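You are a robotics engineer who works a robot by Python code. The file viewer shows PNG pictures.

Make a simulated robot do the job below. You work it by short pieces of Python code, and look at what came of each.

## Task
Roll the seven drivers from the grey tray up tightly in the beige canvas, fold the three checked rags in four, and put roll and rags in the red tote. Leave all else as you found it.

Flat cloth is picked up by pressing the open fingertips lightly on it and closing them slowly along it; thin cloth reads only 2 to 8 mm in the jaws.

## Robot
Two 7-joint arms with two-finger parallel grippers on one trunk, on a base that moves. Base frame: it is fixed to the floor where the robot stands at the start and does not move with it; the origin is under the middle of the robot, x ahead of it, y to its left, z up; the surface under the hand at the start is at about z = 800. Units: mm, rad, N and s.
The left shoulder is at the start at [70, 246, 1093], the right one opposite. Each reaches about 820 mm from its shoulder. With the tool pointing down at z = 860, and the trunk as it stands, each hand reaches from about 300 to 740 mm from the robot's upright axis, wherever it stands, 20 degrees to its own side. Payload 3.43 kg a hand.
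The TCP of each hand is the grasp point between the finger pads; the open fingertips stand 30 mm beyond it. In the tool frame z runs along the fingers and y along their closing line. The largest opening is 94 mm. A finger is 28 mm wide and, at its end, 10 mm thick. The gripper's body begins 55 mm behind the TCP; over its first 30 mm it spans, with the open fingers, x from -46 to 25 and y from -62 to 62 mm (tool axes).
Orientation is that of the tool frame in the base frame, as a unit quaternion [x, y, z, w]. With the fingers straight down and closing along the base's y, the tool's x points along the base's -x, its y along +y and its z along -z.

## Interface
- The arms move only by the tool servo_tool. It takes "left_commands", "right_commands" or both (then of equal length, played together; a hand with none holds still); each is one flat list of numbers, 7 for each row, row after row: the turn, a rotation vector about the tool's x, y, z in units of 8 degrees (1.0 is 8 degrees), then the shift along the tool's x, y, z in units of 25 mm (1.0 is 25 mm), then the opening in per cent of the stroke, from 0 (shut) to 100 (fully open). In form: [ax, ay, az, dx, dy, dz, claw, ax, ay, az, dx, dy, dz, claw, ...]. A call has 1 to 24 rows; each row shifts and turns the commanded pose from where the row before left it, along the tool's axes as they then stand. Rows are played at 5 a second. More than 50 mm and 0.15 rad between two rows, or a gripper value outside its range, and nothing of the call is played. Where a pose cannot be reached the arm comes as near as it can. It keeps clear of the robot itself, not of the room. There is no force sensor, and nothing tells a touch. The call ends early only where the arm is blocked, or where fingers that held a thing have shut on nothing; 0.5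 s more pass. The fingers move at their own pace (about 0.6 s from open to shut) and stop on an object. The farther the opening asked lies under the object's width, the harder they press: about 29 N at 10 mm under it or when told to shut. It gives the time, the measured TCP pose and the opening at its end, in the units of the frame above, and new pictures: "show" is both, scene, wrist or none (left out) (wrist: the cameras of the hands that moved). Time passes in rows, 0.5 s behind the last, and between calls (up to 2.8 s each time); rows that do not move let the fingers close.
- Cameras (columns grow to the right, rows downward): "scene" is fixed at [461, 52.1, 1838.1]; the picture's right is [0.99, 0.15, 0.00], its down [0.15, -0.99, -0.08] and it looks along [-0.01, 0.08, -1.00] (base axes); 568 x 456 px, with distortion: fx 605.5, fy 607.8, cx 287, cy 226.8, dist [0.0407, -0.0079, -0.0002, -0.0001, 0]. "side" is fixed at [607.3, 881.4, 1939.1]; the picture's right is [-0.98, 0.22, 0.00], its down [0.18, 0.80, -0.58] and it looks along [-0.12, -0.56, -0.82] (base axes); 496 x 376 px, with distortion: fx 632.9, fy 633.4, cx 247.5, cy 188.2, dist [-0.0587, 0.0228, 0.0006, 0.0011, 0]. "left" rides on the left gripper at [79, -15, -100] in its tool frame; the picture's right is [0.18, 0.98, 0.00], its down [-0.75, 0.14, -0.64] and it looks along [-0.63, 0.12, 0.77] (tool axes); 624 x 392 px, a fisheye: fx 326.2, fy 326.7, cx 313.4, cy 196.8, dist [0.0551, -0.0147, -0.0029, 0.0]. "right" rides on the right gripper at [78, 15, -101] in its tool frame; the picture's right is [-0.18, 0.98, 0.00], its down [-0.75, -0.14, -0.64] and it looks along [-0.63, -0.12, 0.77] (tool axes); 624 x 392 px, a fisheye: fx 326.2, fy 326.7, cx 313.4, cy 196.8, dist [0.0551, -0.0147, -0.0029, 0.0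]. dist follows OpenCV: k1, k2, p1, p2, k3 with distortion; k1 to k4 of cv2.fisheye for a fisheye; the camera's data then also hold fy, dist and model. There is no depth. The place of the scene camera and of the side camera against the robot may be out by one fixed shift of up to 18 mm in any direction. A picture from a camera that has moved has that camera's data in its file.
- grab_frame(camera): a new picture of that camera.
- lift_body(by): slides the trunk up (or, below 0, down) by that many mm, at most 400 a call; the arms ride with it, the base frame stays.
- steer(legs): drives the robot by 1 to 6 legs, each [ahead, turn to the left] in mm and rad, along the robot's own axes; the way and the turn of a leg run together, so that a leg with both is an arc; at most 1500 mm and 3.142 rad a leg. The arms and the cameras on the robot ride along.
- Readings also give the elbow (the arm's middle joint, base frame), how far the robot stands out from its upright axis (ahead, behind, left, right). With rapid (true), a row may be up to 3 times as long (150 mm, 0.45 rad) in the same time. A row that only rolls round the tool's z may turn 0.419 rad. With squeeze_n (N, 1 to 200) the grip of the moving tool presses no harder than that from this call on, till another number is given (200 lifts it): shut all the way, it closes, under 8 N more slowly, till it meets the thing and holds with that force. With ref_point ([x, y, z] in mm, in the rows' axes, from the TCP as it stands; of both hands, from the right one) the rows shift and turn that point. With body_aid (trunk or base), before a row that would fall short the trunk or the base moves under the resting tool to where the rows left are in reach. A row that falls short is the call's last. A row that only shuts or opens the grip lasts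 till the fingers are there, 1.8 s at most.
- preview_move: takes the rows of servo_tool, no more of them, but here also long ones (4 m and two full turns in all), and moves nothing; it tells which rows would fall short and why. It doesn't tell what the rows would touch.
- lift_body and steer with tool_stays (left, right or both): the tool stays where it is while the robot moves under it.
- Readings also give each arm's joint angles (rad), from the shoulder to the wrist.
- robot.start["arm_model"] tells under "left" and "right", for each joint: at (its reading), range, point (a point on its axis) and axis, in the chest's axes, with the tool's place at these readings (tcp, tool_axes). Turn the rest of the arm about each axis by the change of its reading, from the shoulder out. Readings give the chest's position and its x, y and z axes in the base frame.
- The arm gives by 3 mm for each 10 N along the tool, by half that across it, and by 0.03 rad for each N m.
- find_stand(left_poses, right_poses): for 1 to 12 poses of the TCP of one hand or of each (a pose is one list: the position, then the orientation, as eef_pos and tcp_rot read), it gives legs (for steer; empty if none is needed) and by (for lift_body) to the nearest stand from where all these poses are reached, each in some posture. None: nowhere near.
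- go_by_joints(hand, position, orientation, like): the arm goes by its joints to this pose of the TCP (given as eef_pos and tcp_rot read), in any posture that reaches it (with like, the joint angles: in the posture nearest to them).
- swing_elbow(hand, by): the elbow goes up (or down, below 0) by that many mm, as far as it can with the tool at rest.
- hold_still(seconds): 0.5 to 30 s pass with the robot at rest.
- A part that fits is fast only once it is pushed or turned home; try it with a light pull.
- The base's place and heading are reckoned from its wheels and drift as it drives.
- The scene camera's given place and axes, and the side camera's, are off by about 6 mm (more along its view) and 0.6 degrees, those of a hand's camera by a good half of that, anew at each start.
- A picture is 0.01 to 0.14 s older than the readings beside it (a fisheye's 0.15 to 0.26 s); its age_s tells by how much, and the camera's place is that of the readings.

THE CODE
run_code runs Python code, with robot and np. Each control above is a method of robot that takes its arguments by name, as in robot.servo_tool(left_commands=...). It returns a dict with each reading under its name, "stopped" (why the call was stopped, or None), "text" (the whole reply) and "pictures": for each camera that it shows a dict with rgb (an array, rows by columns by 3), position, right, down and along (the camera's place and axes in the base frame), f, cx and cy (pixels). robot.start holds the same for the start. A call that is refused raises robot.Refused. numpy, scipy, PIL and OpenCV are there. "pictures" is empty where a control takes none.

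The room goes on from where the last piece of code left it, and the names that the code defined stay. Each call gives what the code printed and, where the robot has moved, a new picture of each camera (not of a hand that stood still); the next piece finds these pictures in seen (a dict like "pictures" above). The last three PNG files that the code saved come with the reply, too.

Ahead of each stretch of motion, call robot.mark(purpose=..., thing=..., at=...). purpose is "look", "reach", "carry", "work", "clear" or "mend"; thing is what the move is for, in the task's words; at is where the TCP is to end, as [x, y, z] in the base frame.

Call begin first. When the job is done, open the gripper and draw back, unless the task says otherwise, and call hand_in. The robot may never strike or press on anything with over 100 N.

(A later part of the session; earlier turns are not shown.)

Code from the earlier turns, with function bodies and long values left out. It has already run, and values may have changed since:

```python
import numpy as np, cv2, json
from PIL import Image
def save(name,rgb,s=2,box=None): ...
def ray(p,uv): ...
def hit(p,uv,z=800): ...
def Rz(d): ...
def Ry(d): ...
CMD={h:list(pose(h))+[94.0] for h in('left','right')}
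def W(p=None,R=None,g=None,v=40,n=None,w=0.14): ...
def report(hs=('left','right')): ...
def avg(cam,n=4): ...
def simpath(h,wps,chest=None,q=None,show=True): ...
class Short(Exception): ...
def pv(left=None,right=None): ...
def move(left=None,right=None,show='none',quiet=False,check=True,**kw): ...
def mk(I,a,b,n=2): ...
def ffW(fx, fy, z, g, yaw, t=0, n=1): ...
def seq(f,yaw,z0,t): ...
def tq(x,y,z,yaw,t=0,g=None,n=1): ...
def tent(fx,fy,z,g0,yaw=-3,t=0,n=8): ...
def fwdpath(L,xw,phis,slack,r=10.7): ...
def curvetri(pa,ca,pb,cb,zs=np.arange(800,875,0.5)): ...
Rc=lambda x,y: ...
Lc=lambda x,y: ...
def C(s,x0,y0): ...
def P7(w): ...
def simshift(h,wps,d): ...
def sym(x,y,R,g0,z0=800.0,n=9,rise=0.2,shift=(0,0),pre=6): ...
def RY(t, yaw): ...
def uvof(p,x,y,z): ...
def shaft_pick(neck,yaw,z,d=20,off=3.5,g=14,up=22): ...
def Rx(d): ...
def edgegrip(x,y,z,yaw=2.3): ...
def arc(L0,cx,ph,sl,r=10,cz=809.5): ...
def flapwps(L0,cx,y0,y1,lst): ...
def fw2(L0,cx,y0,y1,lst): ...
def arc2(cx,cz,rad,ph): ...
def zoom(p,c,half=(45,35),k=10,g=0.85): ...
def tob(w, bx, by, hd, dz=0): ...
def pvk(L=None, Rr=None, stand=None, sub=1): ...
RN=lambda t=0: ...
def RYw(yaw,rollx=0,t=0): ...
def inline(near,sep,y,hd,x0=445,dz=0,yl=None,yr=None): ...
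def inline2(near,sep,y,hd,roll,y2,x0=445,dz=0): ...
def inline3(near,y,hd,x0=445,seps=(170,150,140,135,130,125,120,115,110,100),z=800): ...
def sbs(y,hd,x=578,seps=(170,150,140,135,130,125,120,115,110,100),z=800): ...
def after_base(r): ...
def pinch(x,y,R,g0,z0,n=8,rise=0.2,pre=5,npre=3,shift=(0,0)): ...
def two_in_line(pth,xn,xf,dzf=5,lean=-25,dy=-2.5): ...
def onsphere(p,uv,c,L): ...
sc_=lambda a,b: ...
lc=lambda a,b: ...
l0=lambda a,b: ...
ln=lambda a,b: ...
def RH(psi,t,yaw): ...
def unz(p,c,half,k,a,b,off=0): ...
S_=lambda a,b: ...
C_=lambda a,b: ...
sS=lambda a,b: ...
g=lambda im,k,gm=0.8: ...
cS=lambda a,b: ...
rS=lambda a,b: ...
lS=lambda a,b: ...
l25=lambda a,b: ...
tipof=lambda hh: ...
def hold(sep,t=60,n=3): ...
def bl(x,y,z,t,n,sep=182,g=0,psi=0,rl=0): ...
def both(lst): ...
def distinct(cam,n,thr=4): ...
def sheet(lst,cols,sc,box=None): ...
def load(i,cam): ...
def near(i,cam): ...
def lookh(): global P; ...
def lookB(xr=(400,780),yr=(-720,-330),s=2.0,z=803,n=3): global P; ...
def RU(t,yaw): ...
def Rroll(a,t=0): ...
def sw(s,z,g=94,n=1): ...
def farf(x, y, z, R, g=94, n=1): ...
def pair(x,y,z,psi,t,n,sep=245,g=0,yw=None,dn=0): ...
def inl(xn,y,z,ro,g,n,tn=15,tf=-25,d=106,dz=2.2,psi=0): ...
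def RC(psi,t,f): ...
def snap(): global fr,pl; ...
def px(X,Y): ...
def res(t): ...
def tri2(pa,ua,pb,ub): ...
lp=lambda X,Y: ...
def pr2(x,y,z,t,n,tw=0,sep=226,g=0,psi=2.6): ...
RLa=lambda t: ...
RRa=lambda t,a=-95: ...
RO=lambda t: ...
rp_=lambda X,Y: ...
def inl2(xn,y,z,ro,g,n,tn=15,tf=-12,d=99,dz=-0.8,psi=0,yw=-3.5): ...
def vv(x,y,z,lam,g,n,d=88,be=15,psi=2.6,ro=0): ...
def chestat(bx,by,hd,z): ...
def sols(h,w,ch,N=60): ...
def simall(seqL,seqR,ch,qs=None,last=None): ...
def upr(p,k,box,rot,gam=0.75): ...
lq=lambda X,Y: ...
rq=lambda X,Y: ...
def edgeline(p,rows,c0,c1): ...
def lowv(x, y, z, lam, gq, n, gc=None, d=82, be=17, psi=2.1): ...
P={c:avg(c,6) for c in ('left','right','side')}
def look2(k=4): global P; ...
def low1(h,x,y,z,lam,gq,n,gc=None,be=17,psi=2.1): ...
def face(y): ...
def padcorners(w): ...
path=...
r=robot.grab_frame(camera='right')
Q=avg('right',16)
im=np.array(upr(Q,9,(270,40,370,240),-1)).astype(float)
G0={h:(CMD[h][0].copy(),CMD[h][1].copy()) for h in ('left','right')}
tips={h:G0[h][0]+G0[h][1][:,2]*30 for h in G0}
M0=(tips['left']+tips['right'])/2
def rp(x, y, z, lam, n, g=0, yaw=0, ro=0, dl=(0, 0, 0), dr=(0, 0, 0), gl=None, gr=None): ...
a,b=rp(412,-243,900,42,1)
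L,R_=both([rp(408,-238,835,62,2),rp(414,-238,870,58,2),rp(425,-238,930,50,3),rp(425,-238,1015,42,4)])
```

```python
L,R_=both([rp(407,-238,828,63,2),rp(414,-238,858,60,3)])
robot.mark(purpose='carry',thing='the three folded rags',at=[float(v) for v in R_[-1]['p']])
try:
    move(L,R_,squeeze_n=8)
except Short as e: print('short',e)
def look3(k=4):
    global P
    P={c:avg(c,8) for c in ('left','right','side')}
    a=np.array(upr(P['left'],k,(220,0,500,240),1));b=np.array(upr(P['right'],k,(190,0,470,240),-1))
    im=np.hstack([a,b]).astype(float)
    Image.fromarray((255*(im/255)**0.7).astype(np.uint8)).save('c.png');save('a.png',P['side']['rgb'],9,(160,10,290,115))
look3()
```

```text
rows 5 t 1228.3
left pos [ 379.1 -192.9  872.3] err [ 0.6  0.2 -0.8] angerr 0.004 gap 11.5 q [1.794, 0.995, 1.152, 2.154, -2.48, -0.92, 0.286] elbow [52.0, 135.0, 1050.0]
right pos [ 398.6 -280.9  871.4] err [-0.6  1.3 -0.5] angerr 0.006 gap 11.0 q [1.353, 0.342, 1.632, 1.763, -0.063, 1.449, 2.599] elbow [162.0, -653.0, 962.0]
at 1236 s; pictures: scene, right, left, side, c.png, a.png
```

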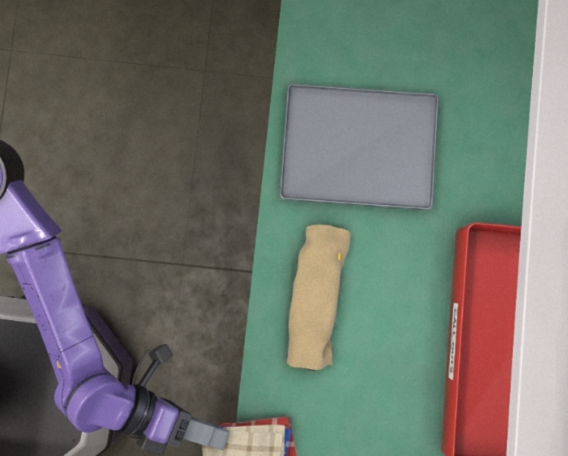

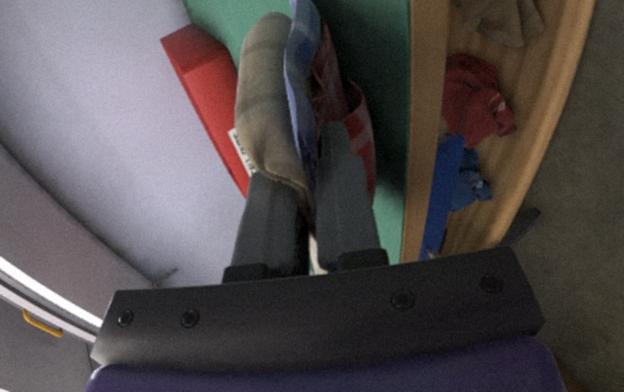

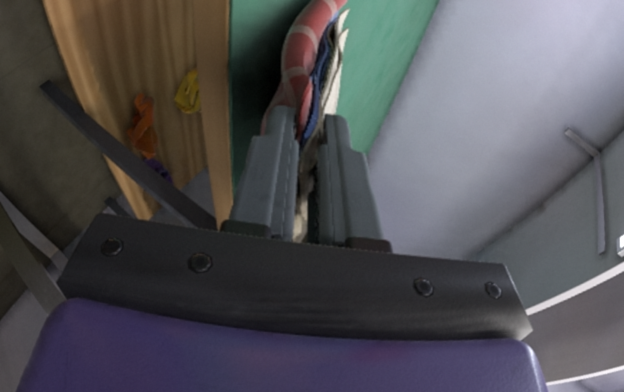

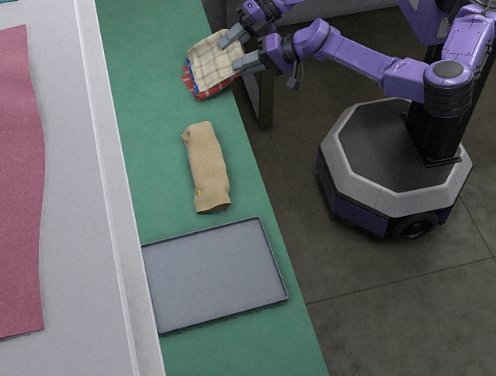

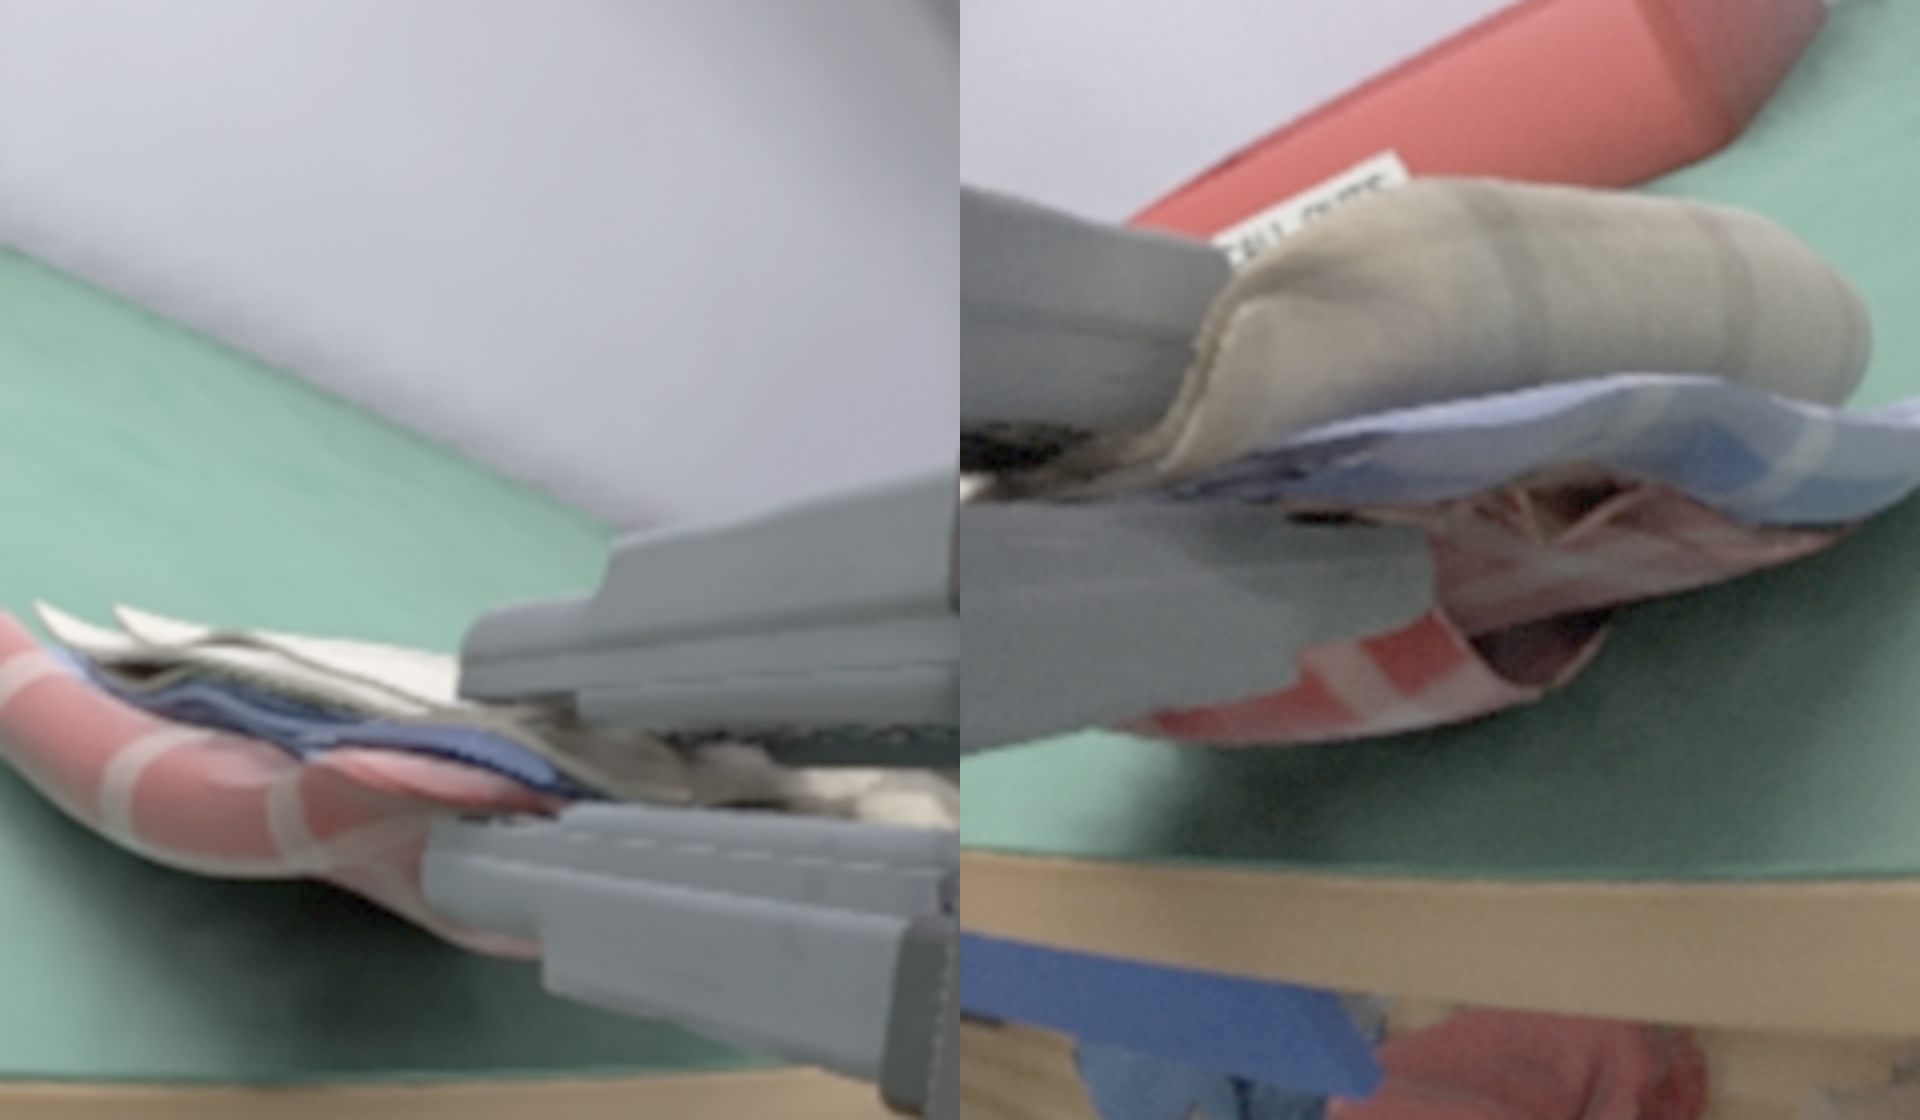

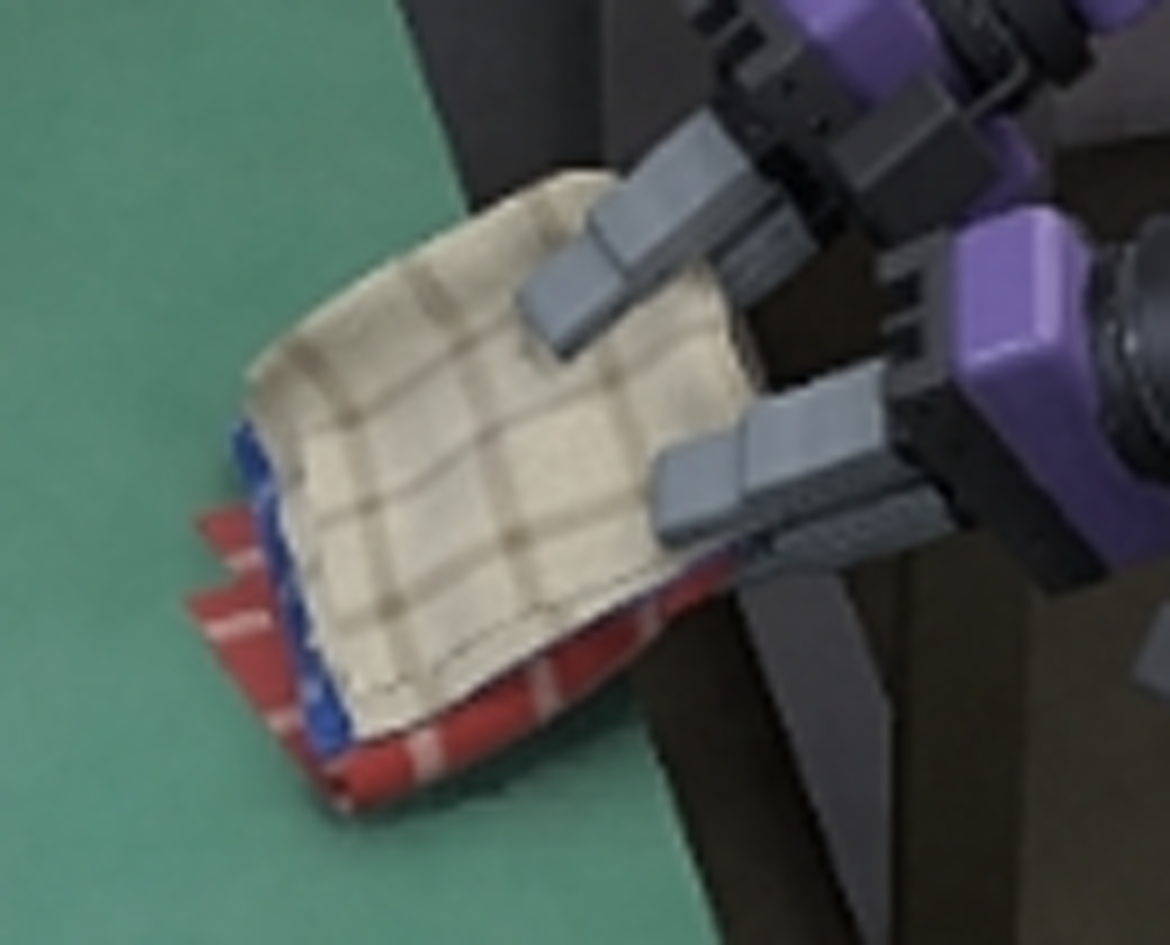

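```python
def unR(X,Y,k=4,box=(190,0,470,240)): # upright right view -> raw px
    return (box[0]+Y/k, box[3]-X/k)
def unL(X,Y,k=4,box=(220,0,500,240)):
    return (box[2]-Y/k, box[1]+X/k)
im=np.array(upr(P['right'],8,(290,20,410,220),-1)).astype(float)
Image.fromarray((255*(im/255)**0.55).astype(np.uint8)).save('c.png')
im=np.array(upr(P['left'],8,(230,0,350,200),1)).astype(float)
Image.fromarray((255*(im/255)**0.7).astype(np.uint8)).save('a.png')
```

```text
at 1236 s; pictures: c.png, a.png
```

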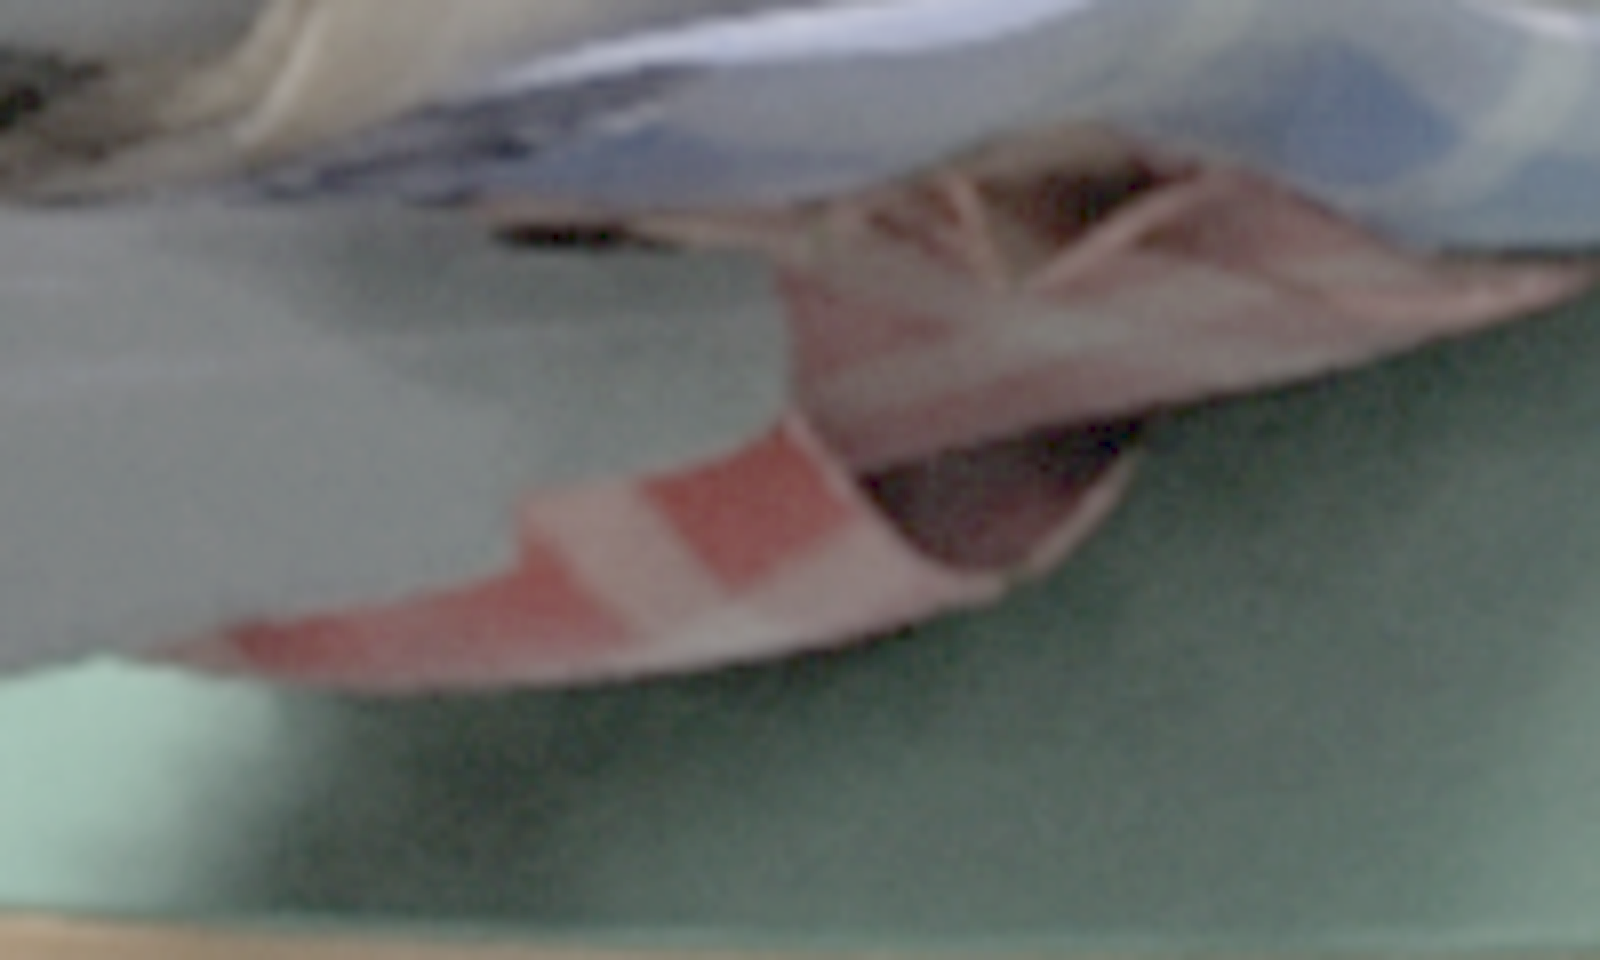

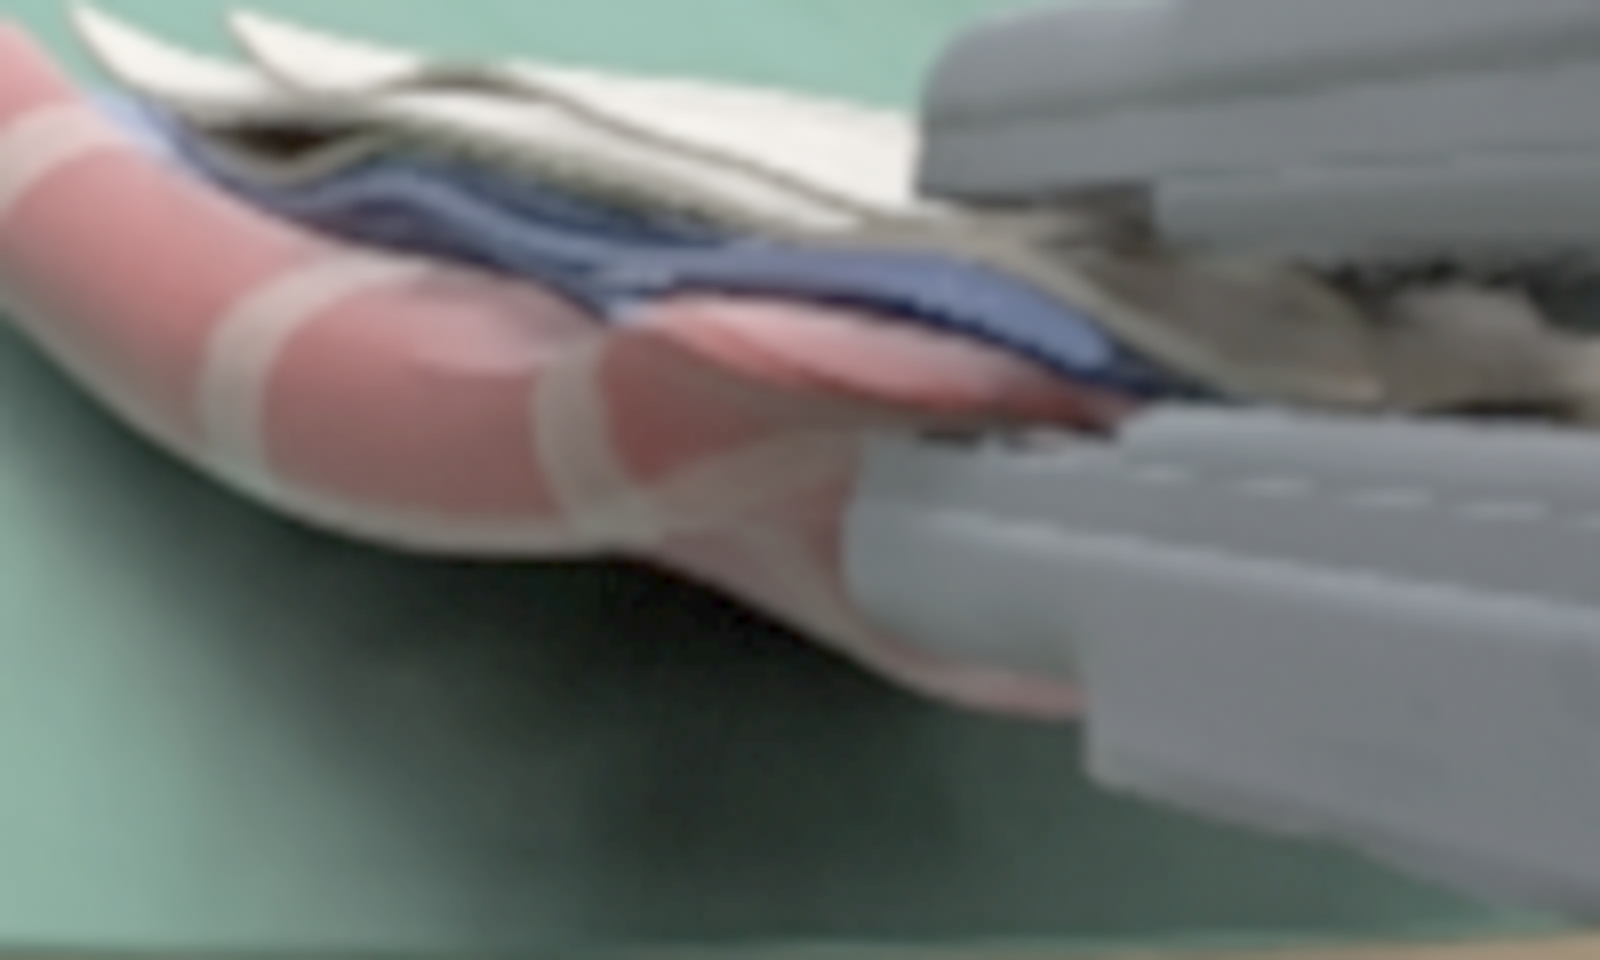

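```python
def aty(p,uv,ys):
    d=ray(p,np.array([uv],float))[0];o=np.array(p['position'])
    return [np.round(o+d*(y-o[1])/d[1]).tolist() for y in ys]
fR=lambda X,Y:(290+Y/8,220-X/8)
fL=lambda X,Y:(350-Y/8,X/8)
print(P['right']['position'],P['left']['position'])
for nm,XY in (('tube end bottom',(1000,585)),('tube end top',(790,420)),('lower layer',(1140,450)),('edge mid',(400,690)),('edge left',(160,655)),('upper half far corner',(1590,275)),('V',(1020,290))):
    print(nm,aty(P['right'],fR(*XY),(-220,-240,-260,-280,-300)))
for nm,XY in (('low',(1060,715)),('low2',(900,680)),('k',(650,560))):
    print(nm,aty(P['left'],fL(*XY),(-200,-220,-240,-260,-280)))
fS=lambda X,Y:(160+X/9,10+Y/9)
for nm,XY in (('c1',(187,603)),('c2',(197,515)),('ridge',(340,808)),('cream L',(362,735)),('cream R',(247,385))):
    print(nm,np.round(hit(P['side'],np.array([fS(*XY)],float),803)),np.round(hit(P['side'],np.array([fS(*XY)],float),825)))
```

```text
[ 325.25128471 -378.97775498  897.95398999] [304.15193725 -95.15444131 902.40925281]
tube end bottom [[498.0, -220.0, 772.0], [476.0, -240.0, 787.0], [454.0, -260.0, 803.0], [433.0, -280.0, 819.0], [411.0, -300.0, 835.0]]
tube end top [[483.0, -220.0, 803.0], [463.0, -240.0, 815.0], [443.0, -260.0, 827.0], [423.0, -280.0, 839.0], [404.0, -300.0, 851.0]]
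lower layer [[528.0, -220.0, 766.0], [502.0, -240.0, 783.0], [477.0, -260.0, 799.0], [451.0, -280.0, 816.0], [426.0, -300.0, 833.0]]
edge mid [[431.0, -220.0, 814.0], [418.0, -240.0, 824.0], [404.0, -260.0, 835.0], [391.0, -280.0, 846.0], [378.0, -300.0, 856.0]]
edge left [[414.0, -220.0, 831.0], [403.0, -240.0, 839.0], [392.0, -260.0, 847.0], [381.0, -280.0, 856.0], [370.0, -300.0, 864.0]]
upper half far corner [[642.0, -220.0, 712.0], [602.0, -240.0, 736.0], [562.0, -260.0, 759.0], [522.0, -280.0, 782.0], [483.0, -300.0, 806.0]]
V [[521.0, -220.0, 791.0], [497.0, -240.0, 805.0], [472.0, -260.0, 818.0], [447.0, -280.0, 832.0], [423.0, -300.0, 845.0]]
low [[391.0, -200.0, 843.0], [407.0, -220.0, 831.0], [423.0, -240.0, 820.0], [440.0, -260.0, 808.0], [456.0, -280.0, 797.0]]
low2 [[402.0, -200.0, 836.0], [421.0, -220.0, 823.0], [440.0, -240.0, 810.0], [459.0, -260.0, 797.0], [477.0, -280.0, 785.0]]
k [[428.0, -200.0, 826.0], [451.0, -220.0, 811.0], [475.0, -240.0, 796.0], [499.0, -260.0, 782.0], [522.0, -280.0, 767.0]]
c1 [ 523. -261.  803.] [ 525. -239.  825.]
c2 [ 515. -295.  803.] [ 517. -272.  825.]
ridge [ 495. -175.  803.] [ 497. -155.  825.]
cream L [ 484. -201.  803.] [ 487. -179.  825.]
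cream R [ 493. -345.  803.] [ 495. -321.  825.]
at 1236 s; pictures: none, as the robot has not moved
```

```python
def rl(x,y,z,lam,n,yaw=0,**kw):
    # rigid pair placed by the left fingertip centre
    A=Rz(2.1+yaw)@Ry(64-lam)@Rz(-2.1)
    c=np.array([x,y,z],float)-A@(tips['left']-M0)
    return rp(*c,lam,n,yaw=yaw,**kw)
print(tipof('left'),tipof('right'))
seq=[rl(402,-199,852,61,4,yaw=12),rl(398,-197,830,63,3,yaw=13),rl(395,-196,811,64,3,yaw=13)]
for a,b in seq: print(np.round(a['p']+a['R'][:,2]*30),np.round(b['p']+b['R'][:,2]*30),[np.round(q,1).tolist() for q in padcorners(dict(b,g=11))])
L,R_=both(seq)
print(pv(L,R_))
simpath('left',L);simpath('right',R_)
```

```text
[ 404.25151182 -200.85044615  858.0104283 ] [ 423.78947374 -273.83575457  856.71712394]
[ 402. -199.  852.] [ 438. -267.  851.] [[429.2, -255.1, 847.3], [440.9, -280.4, 844.5]]
[ 398. -197.  830.] [ 435. -264.  829.] [[426.4, -252.5, 825.8], [438.5, -277.6, 823.1]]
[ 395. -196.  811.] [ 432. -263.  811.] [[423.4, -251.5, 807.0], [435.6, -276.6, 804.4]]
every row is in reach
left [ 376. -197.  866.] err 0.0 0.000 [ 1.73  0.89  1.19  2.16 -2.43 -1.28  0.58] elbow [  78.  115. 1044.] wrist [ 208. -181.  954.]
left [ 371. -195.  843.] err 0.0 0.000 [ 1.67  0.87  1.17  2.16 -2.54 -1.33  0.66] elbow [  81.  112. 1031.] wrist [ 200. -184.  925.]
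left [ 368. -194.  824.] err 0.0 0.000 [ 1.62  0.86  1.14  2.15 -2.62 -1.34  0.71] elbow [  83.  111. 1020.] wrist [ 196. -183.  903.]
right [ 414. -279.  865.] err 0.0 0.000 [1.29 0.41 1.69 1.73 0.1  1.12 2.5 ] elbow [ 153. -673.  949.] wrist [ 266. -357.  955.]
right [ 411. -277.  843.] err 0.0 0.000 [1.24 0.42 1.67 1.73 0.01 1.07 2.55] elbow [ 148. -674.  933.] wrist [ 262. -359.  927.]
right [ 408. -276.  824.] err 0.0 0.000 [ 1.19  0.42  1.66  1.72 -0.07  1.04  2.6 ] elbow [ 144. -674.  921.] wrist [ 257. -358.  905.]
at 1238 s; pictures: scene, side
```

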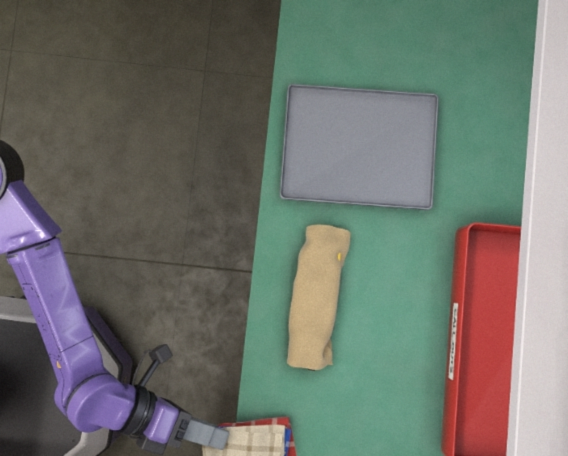

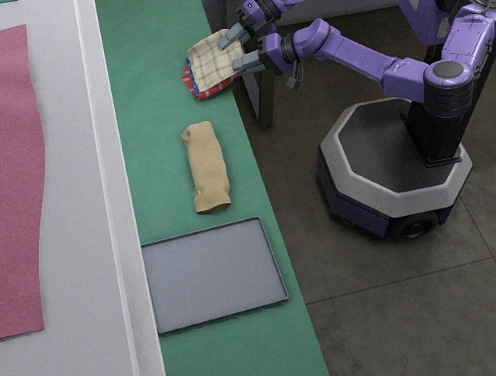

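```python
L,R_=both([rl(404,-198,860,60,4,yaw=12)])
robot.mark(purpose='mend',thing='the red checked rag',at=[float(v) for v in R_[-1]['p']])
try:
    move(L,R_,squeeze_n=8)
except Short as e: print('short',e)
look3()
```

```text
rows 4 t 1239.9
left pos [ 378.1 -195.2  873.9] err [ 0.3  0.3 -0.4] angerr 0.006 gap 11.5 q [1.772, 0.892, 1.187, 2.157, -2.381, -1.251, 0.546] elbow [75.0, 116.0, 1051.0]
right pos [ 416.  -277.6  872.7] err [-0.5  0.7 -0.4] angerr 0.008 gap 11.0 q [1.309, 0.407, 1.696, 1.723, 0.134, 1.134, 2.47] elbow [155.0, -671.0, 953.0]
at 1247 s; pictures: scene, right, left, side, c.png, a.png
```

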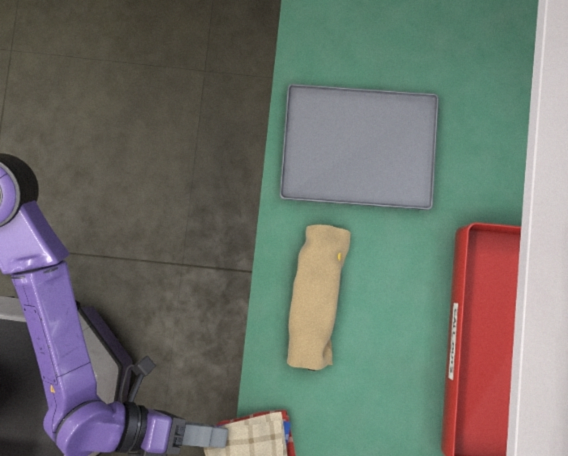

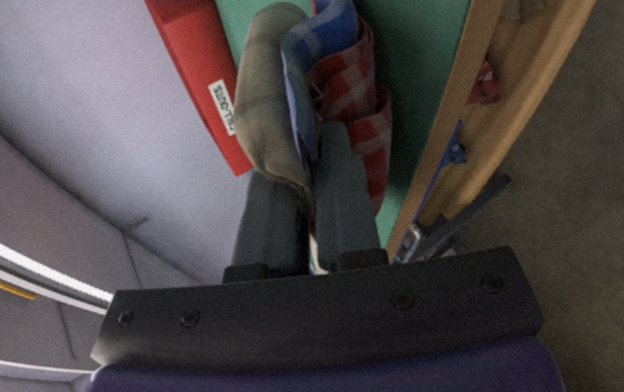

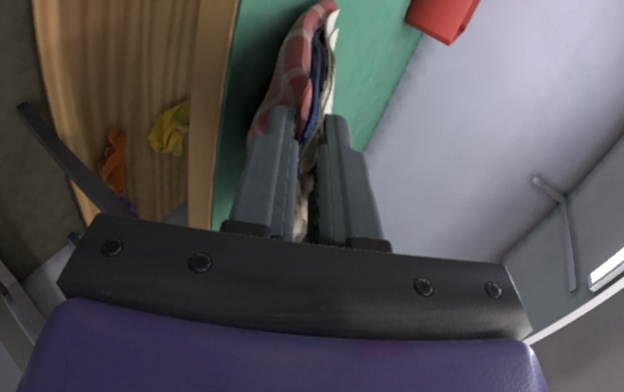

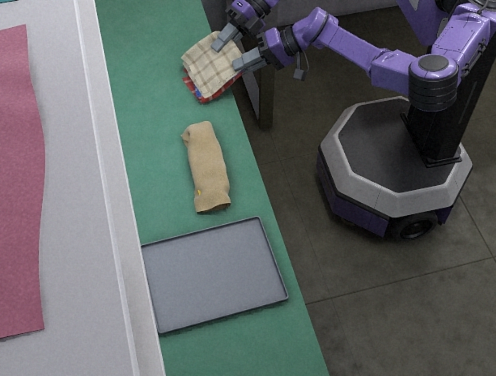

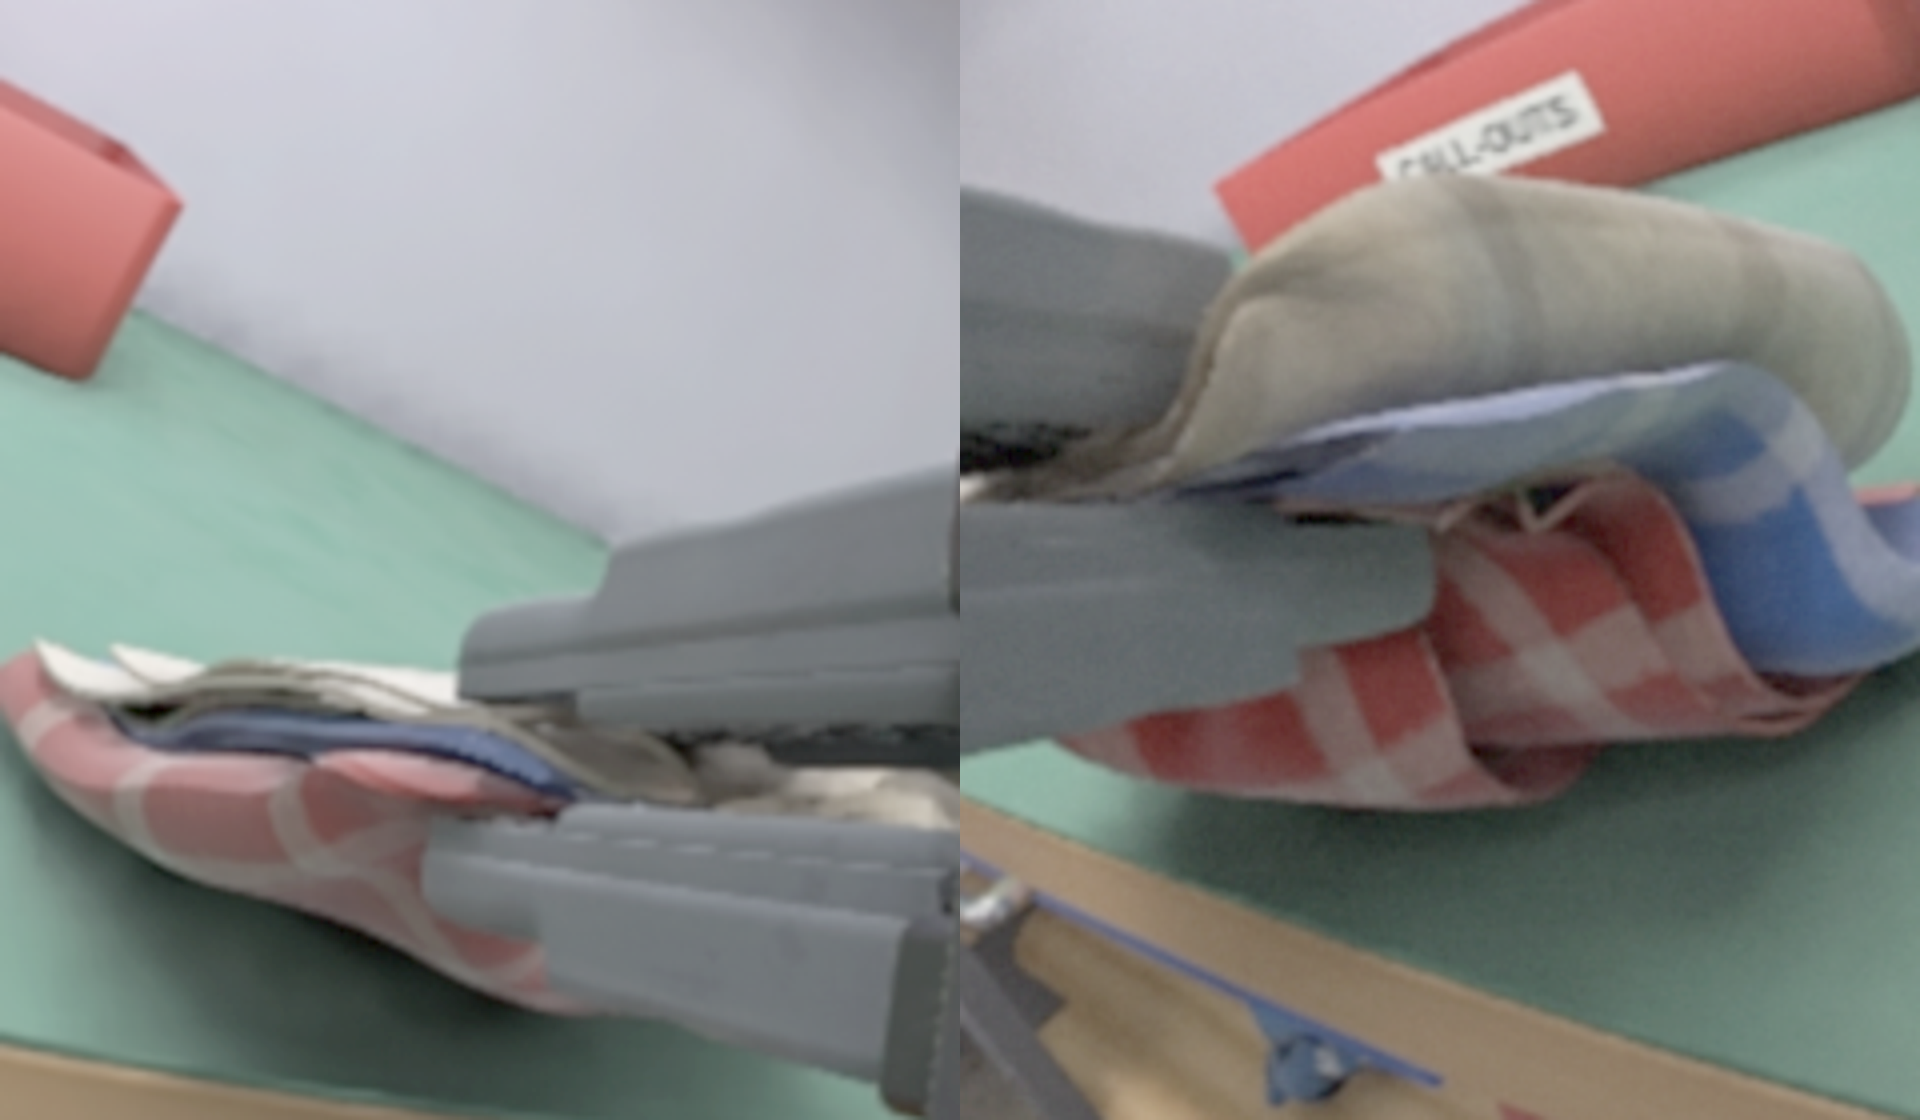

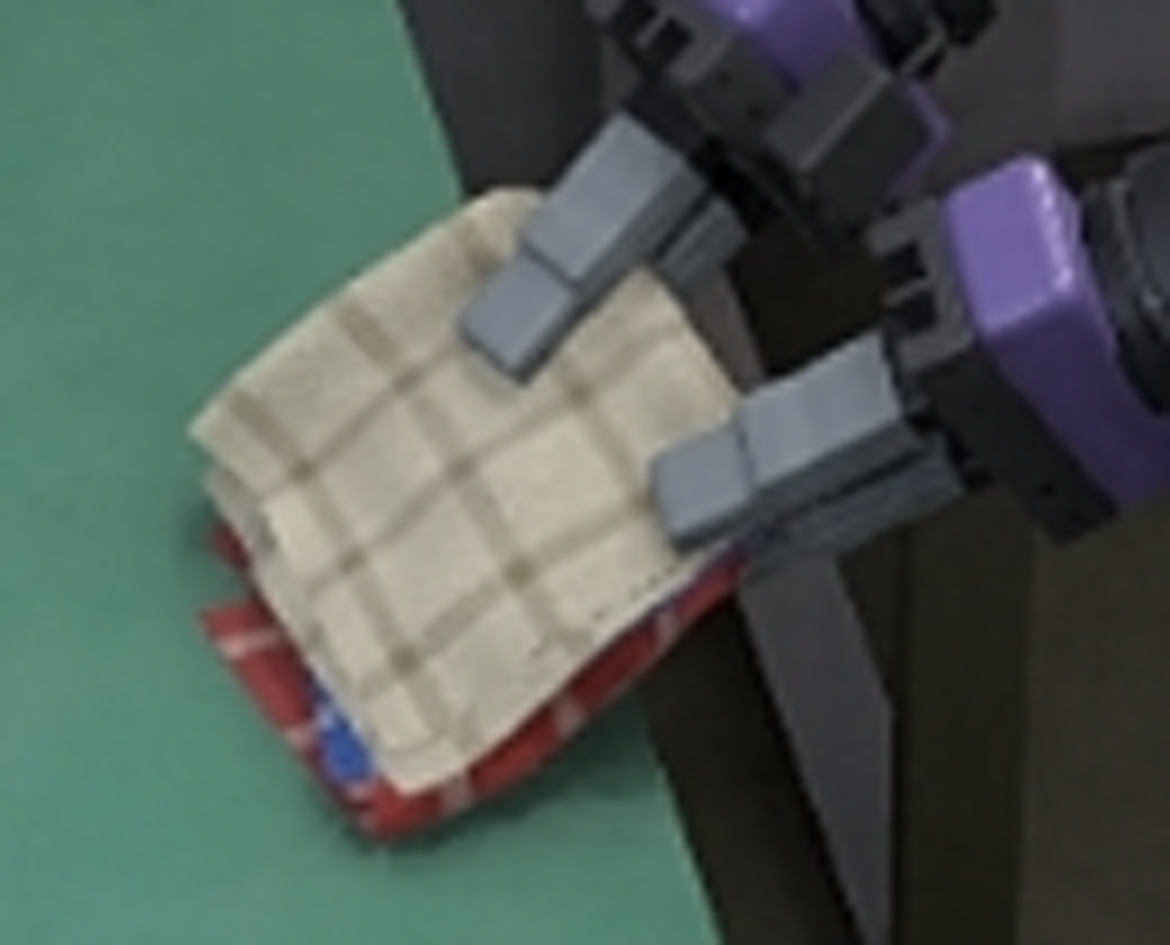

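```python
im=np.array(upr(P['right'],7,(290,0,420,240),-1)).astype(float)
Image.fromarray((255*(im/255)**0.55).astype(np.uint8)).save('c.png')
im=np.array(upr(P['left'],8,(220,0,350,200),1)).astype(float)
Image.fromarray((255*(im/255)**0.7).astype(np.uint8)).save('a.png')
fR=lambda X,Y:(190+Y/4,240-(X-960)/4)
fL=lambda X,Y:(500-Y/4,X/4)
for nm,XY in (('tube end bottom',(1510,790)),('tube end top',(1425,632)),('tube far',(1590,755)),('edge mid',(1380,808)),('edge 2',(1200,790)),('edge left',(1060,742)),('b',(1750,722)),('c',(1790,730))):
    print(nm,aty(P['right'],fR(*XY),(-220,-240,-260,-280,-300)))
for nm,XY in (('low',(580,1015)),('low2',(480,995)),('k',(350,925)),('k2',(200,872))):
    print(nm,aty(P['left'],fL(*XY),(-200,-220,-240,-260,-280)))
```

```text
tube end bottom [[470.0, -220.0, 779.0], [457.0, -240.0, 793.0], [445.0, -260.0, 807.0], [433.0, -280.0, 822.0], [420.0, -300.0, 836.0]]
tube end top [[470.0, -220.0, 813.0], [458.0, -240.0, 823.0], [445.0, -260.0, 833.0], [433.0, -280.0, 844.0], [420.0, -300.0, 854.0]]
tube far [[488.0, -220.0, 772.0], [474.0, -240.0, 787.0], [459.0, -260.0, 802.0], [445.0, -280.0, 817.0], [430.0, -300.0, 832.0]]
edge mid [[447.0, -220.0, 795.0], [437.0, -240.0, 807.0], [427.0, -260.0, 820.0], [418.0, -280.0, 832.0], [408.0, -300.0, 844.0]]
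edge 2 [[423.0, -220.0, 819.0], [416.0, -240.0, 828.0], [409.0, -260.0, 838.0], [402.0, -280.0, 847.0], [396.0, -300.0, 857.0]]
edge left [[409.0, -220.0, 838.0], [404.0, -240.0, 846.0], [399.0, -260.0, 853.0], [394.0, -280.0, 860.0], [388.0, -300.0, 867.0]]
b [[528.0, -220.0, 746.0], [509.0, -240.0, 764.0], [490.0, -260.0, 782.0], [471.0, -280.0, 800.0], [451.0, -300.0, 819.0]]
c [[538.0, -220.0, 736.0], [518.0, -240.0, 755.0], [498.0, -260.0, 774.0], [477.0, -280.0, 794.0], [457.0, -300.0, 813.0]]
low [[379.0, -200.0, 845.0], [401.0, -220.0, 832.0], [423.0, -240.0, 818.0], [445.0, -260.0, 804.0], [467.0, -280.0, 790.0]]
low2 [[396.0, -200.0, 835.0], [422.0, -220.0, 818.0], [447.0, -240.0, 802.0], [473.0, -260.0, 786.0], [499.0, -280.0, 770.0]]
k [[429.0, -200.0, 820.0], [463.0, -220.0, 800.0], [497.0, -240.0, 780.0], [531.0, -260.0, 760.0], [565.0, -280.0, 741.0]]
k2 [[486.0, -200.0, 790.0], [533.0, -220.0, 763.0], [580.0, -240.0, 736.0], [627.0, -260.0, 709.0], [674.0, -280.0, 682.0]]
at 1247 s; pictures: c.png, a.png
```

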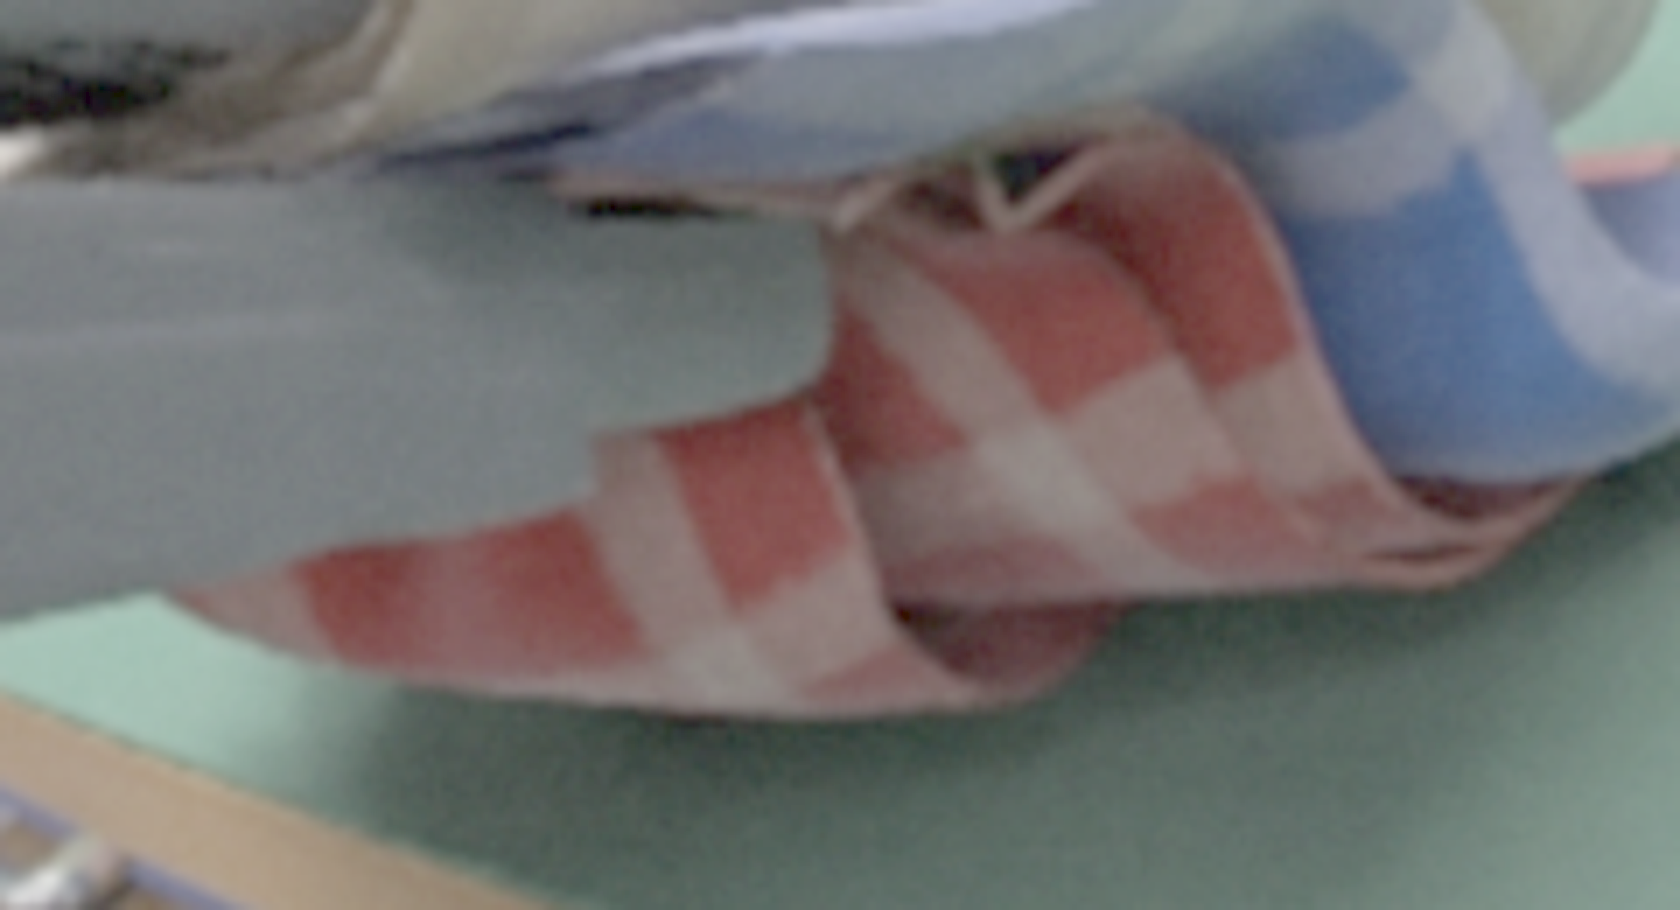

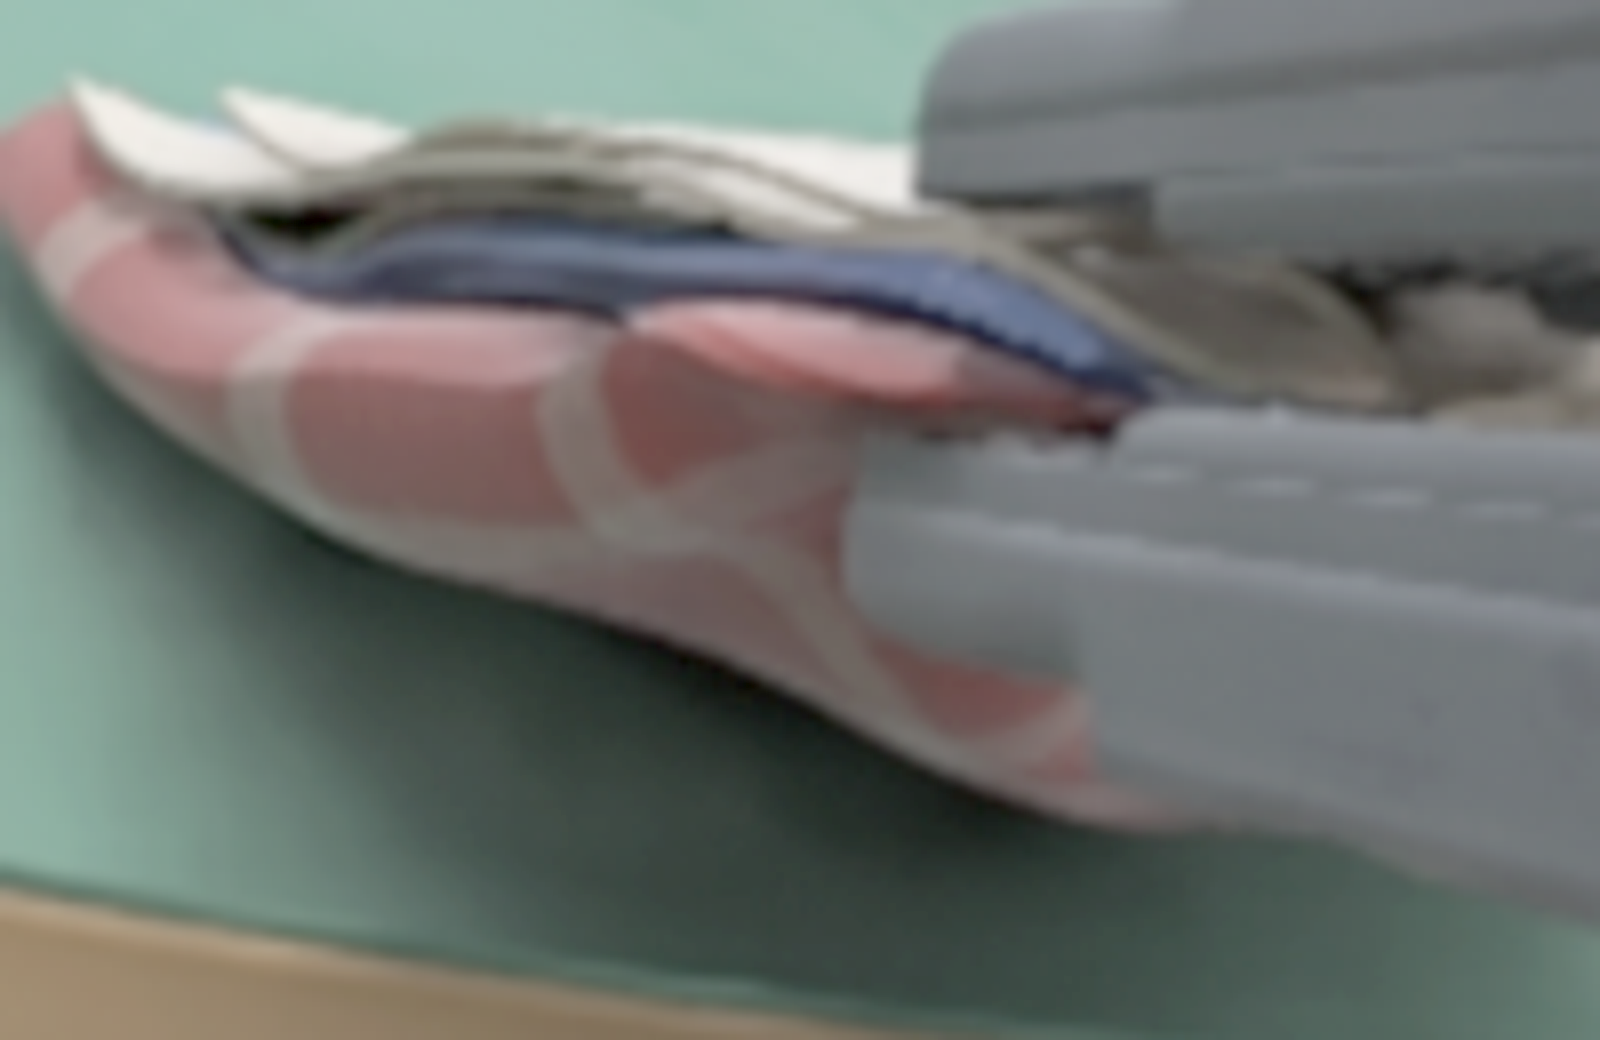

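```python
import os,glob
fs=sorted(glob.glob('/workdir/runs/start0/*'),key=os.path.getmtime)
print(len(fs),fs[:5],fs[-12:])
ss=[f for f in fs if 'side' in os.path.basename(f) and f.endswith('png')]
print(len(ss),ss[-3:])
```

```text
10 ['/workdir/runs/start0/now.json', '/workdir/runs/start0/printed.txt', '/workdir/runs/start0/d.png', '/workdir/runs/start0/s.png', '/workdir/runs/start0/b.png'] ['/workdir/runs/start0/now.json', '/workdir/runs/start0/printed.txt', '/workdir/runs/start0/d.png', '/workdir/runs/start0/s.png', '/workdir/runs/start0/b.png', '/workdir/runs/start0/l.png', '/workdir/runs/start0/r.png', '/workdir/runs/start0/pics', '/workdir/runs/start0/c.png', '/workdir/runs/start0/a.png']
0 []
at 1247 s; pictures: none, as the robot has not moved
```

```python
fs=sorted(glob.glob('/workdir/runs/start0/pics/*'),key=os.path.getmtime)
print(len(fs),[os.path.basename(f) for f in fs[:6]],[os.path.basename(f) for f in fs[-10:]])
```

```text
9684 ['1353_scene.png', '213_right.png', '893_side.png', '4350_side.png', '3227_left.json', '2219_left.json'] ['297_side.png', '1897_scene.json', '439_right.json', '1297_left.json', '3004_scene.json', '4309_right.png', '1570_side.png', '3455_side.json', '1345_left.json', '3664_right.png']
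at 1247 s; pictures: none, as the robot has not moved
```

```python
from PIL import ImageDraw
sd=sorted([(int(os.path.basename(f).split('_')[0]),f) for f in fs if f.endswith('_side.png')])
print(len(sd),sd[0][0],sd[-1][0])
sel=[sd[i] for i in np.linspace(int(len(sd)*0.45),len(sd)-1,40).astype(int)]
sheet=Image.new('RGB',(8*240,5*230))
for i,(n,f) in enumerate(sel):
    im=Image.open(f).crop((130,0,290,153)).resize((240,230));ImageDraw.Draw(im).text((3,3),str(n),fill='yellow')
    sheet.paste(im,((i%8)*240,(i//8)*230))
sheet.save('b.png')
```

```text
1225 0 4656
at 1247 s; pictures: b.png
```

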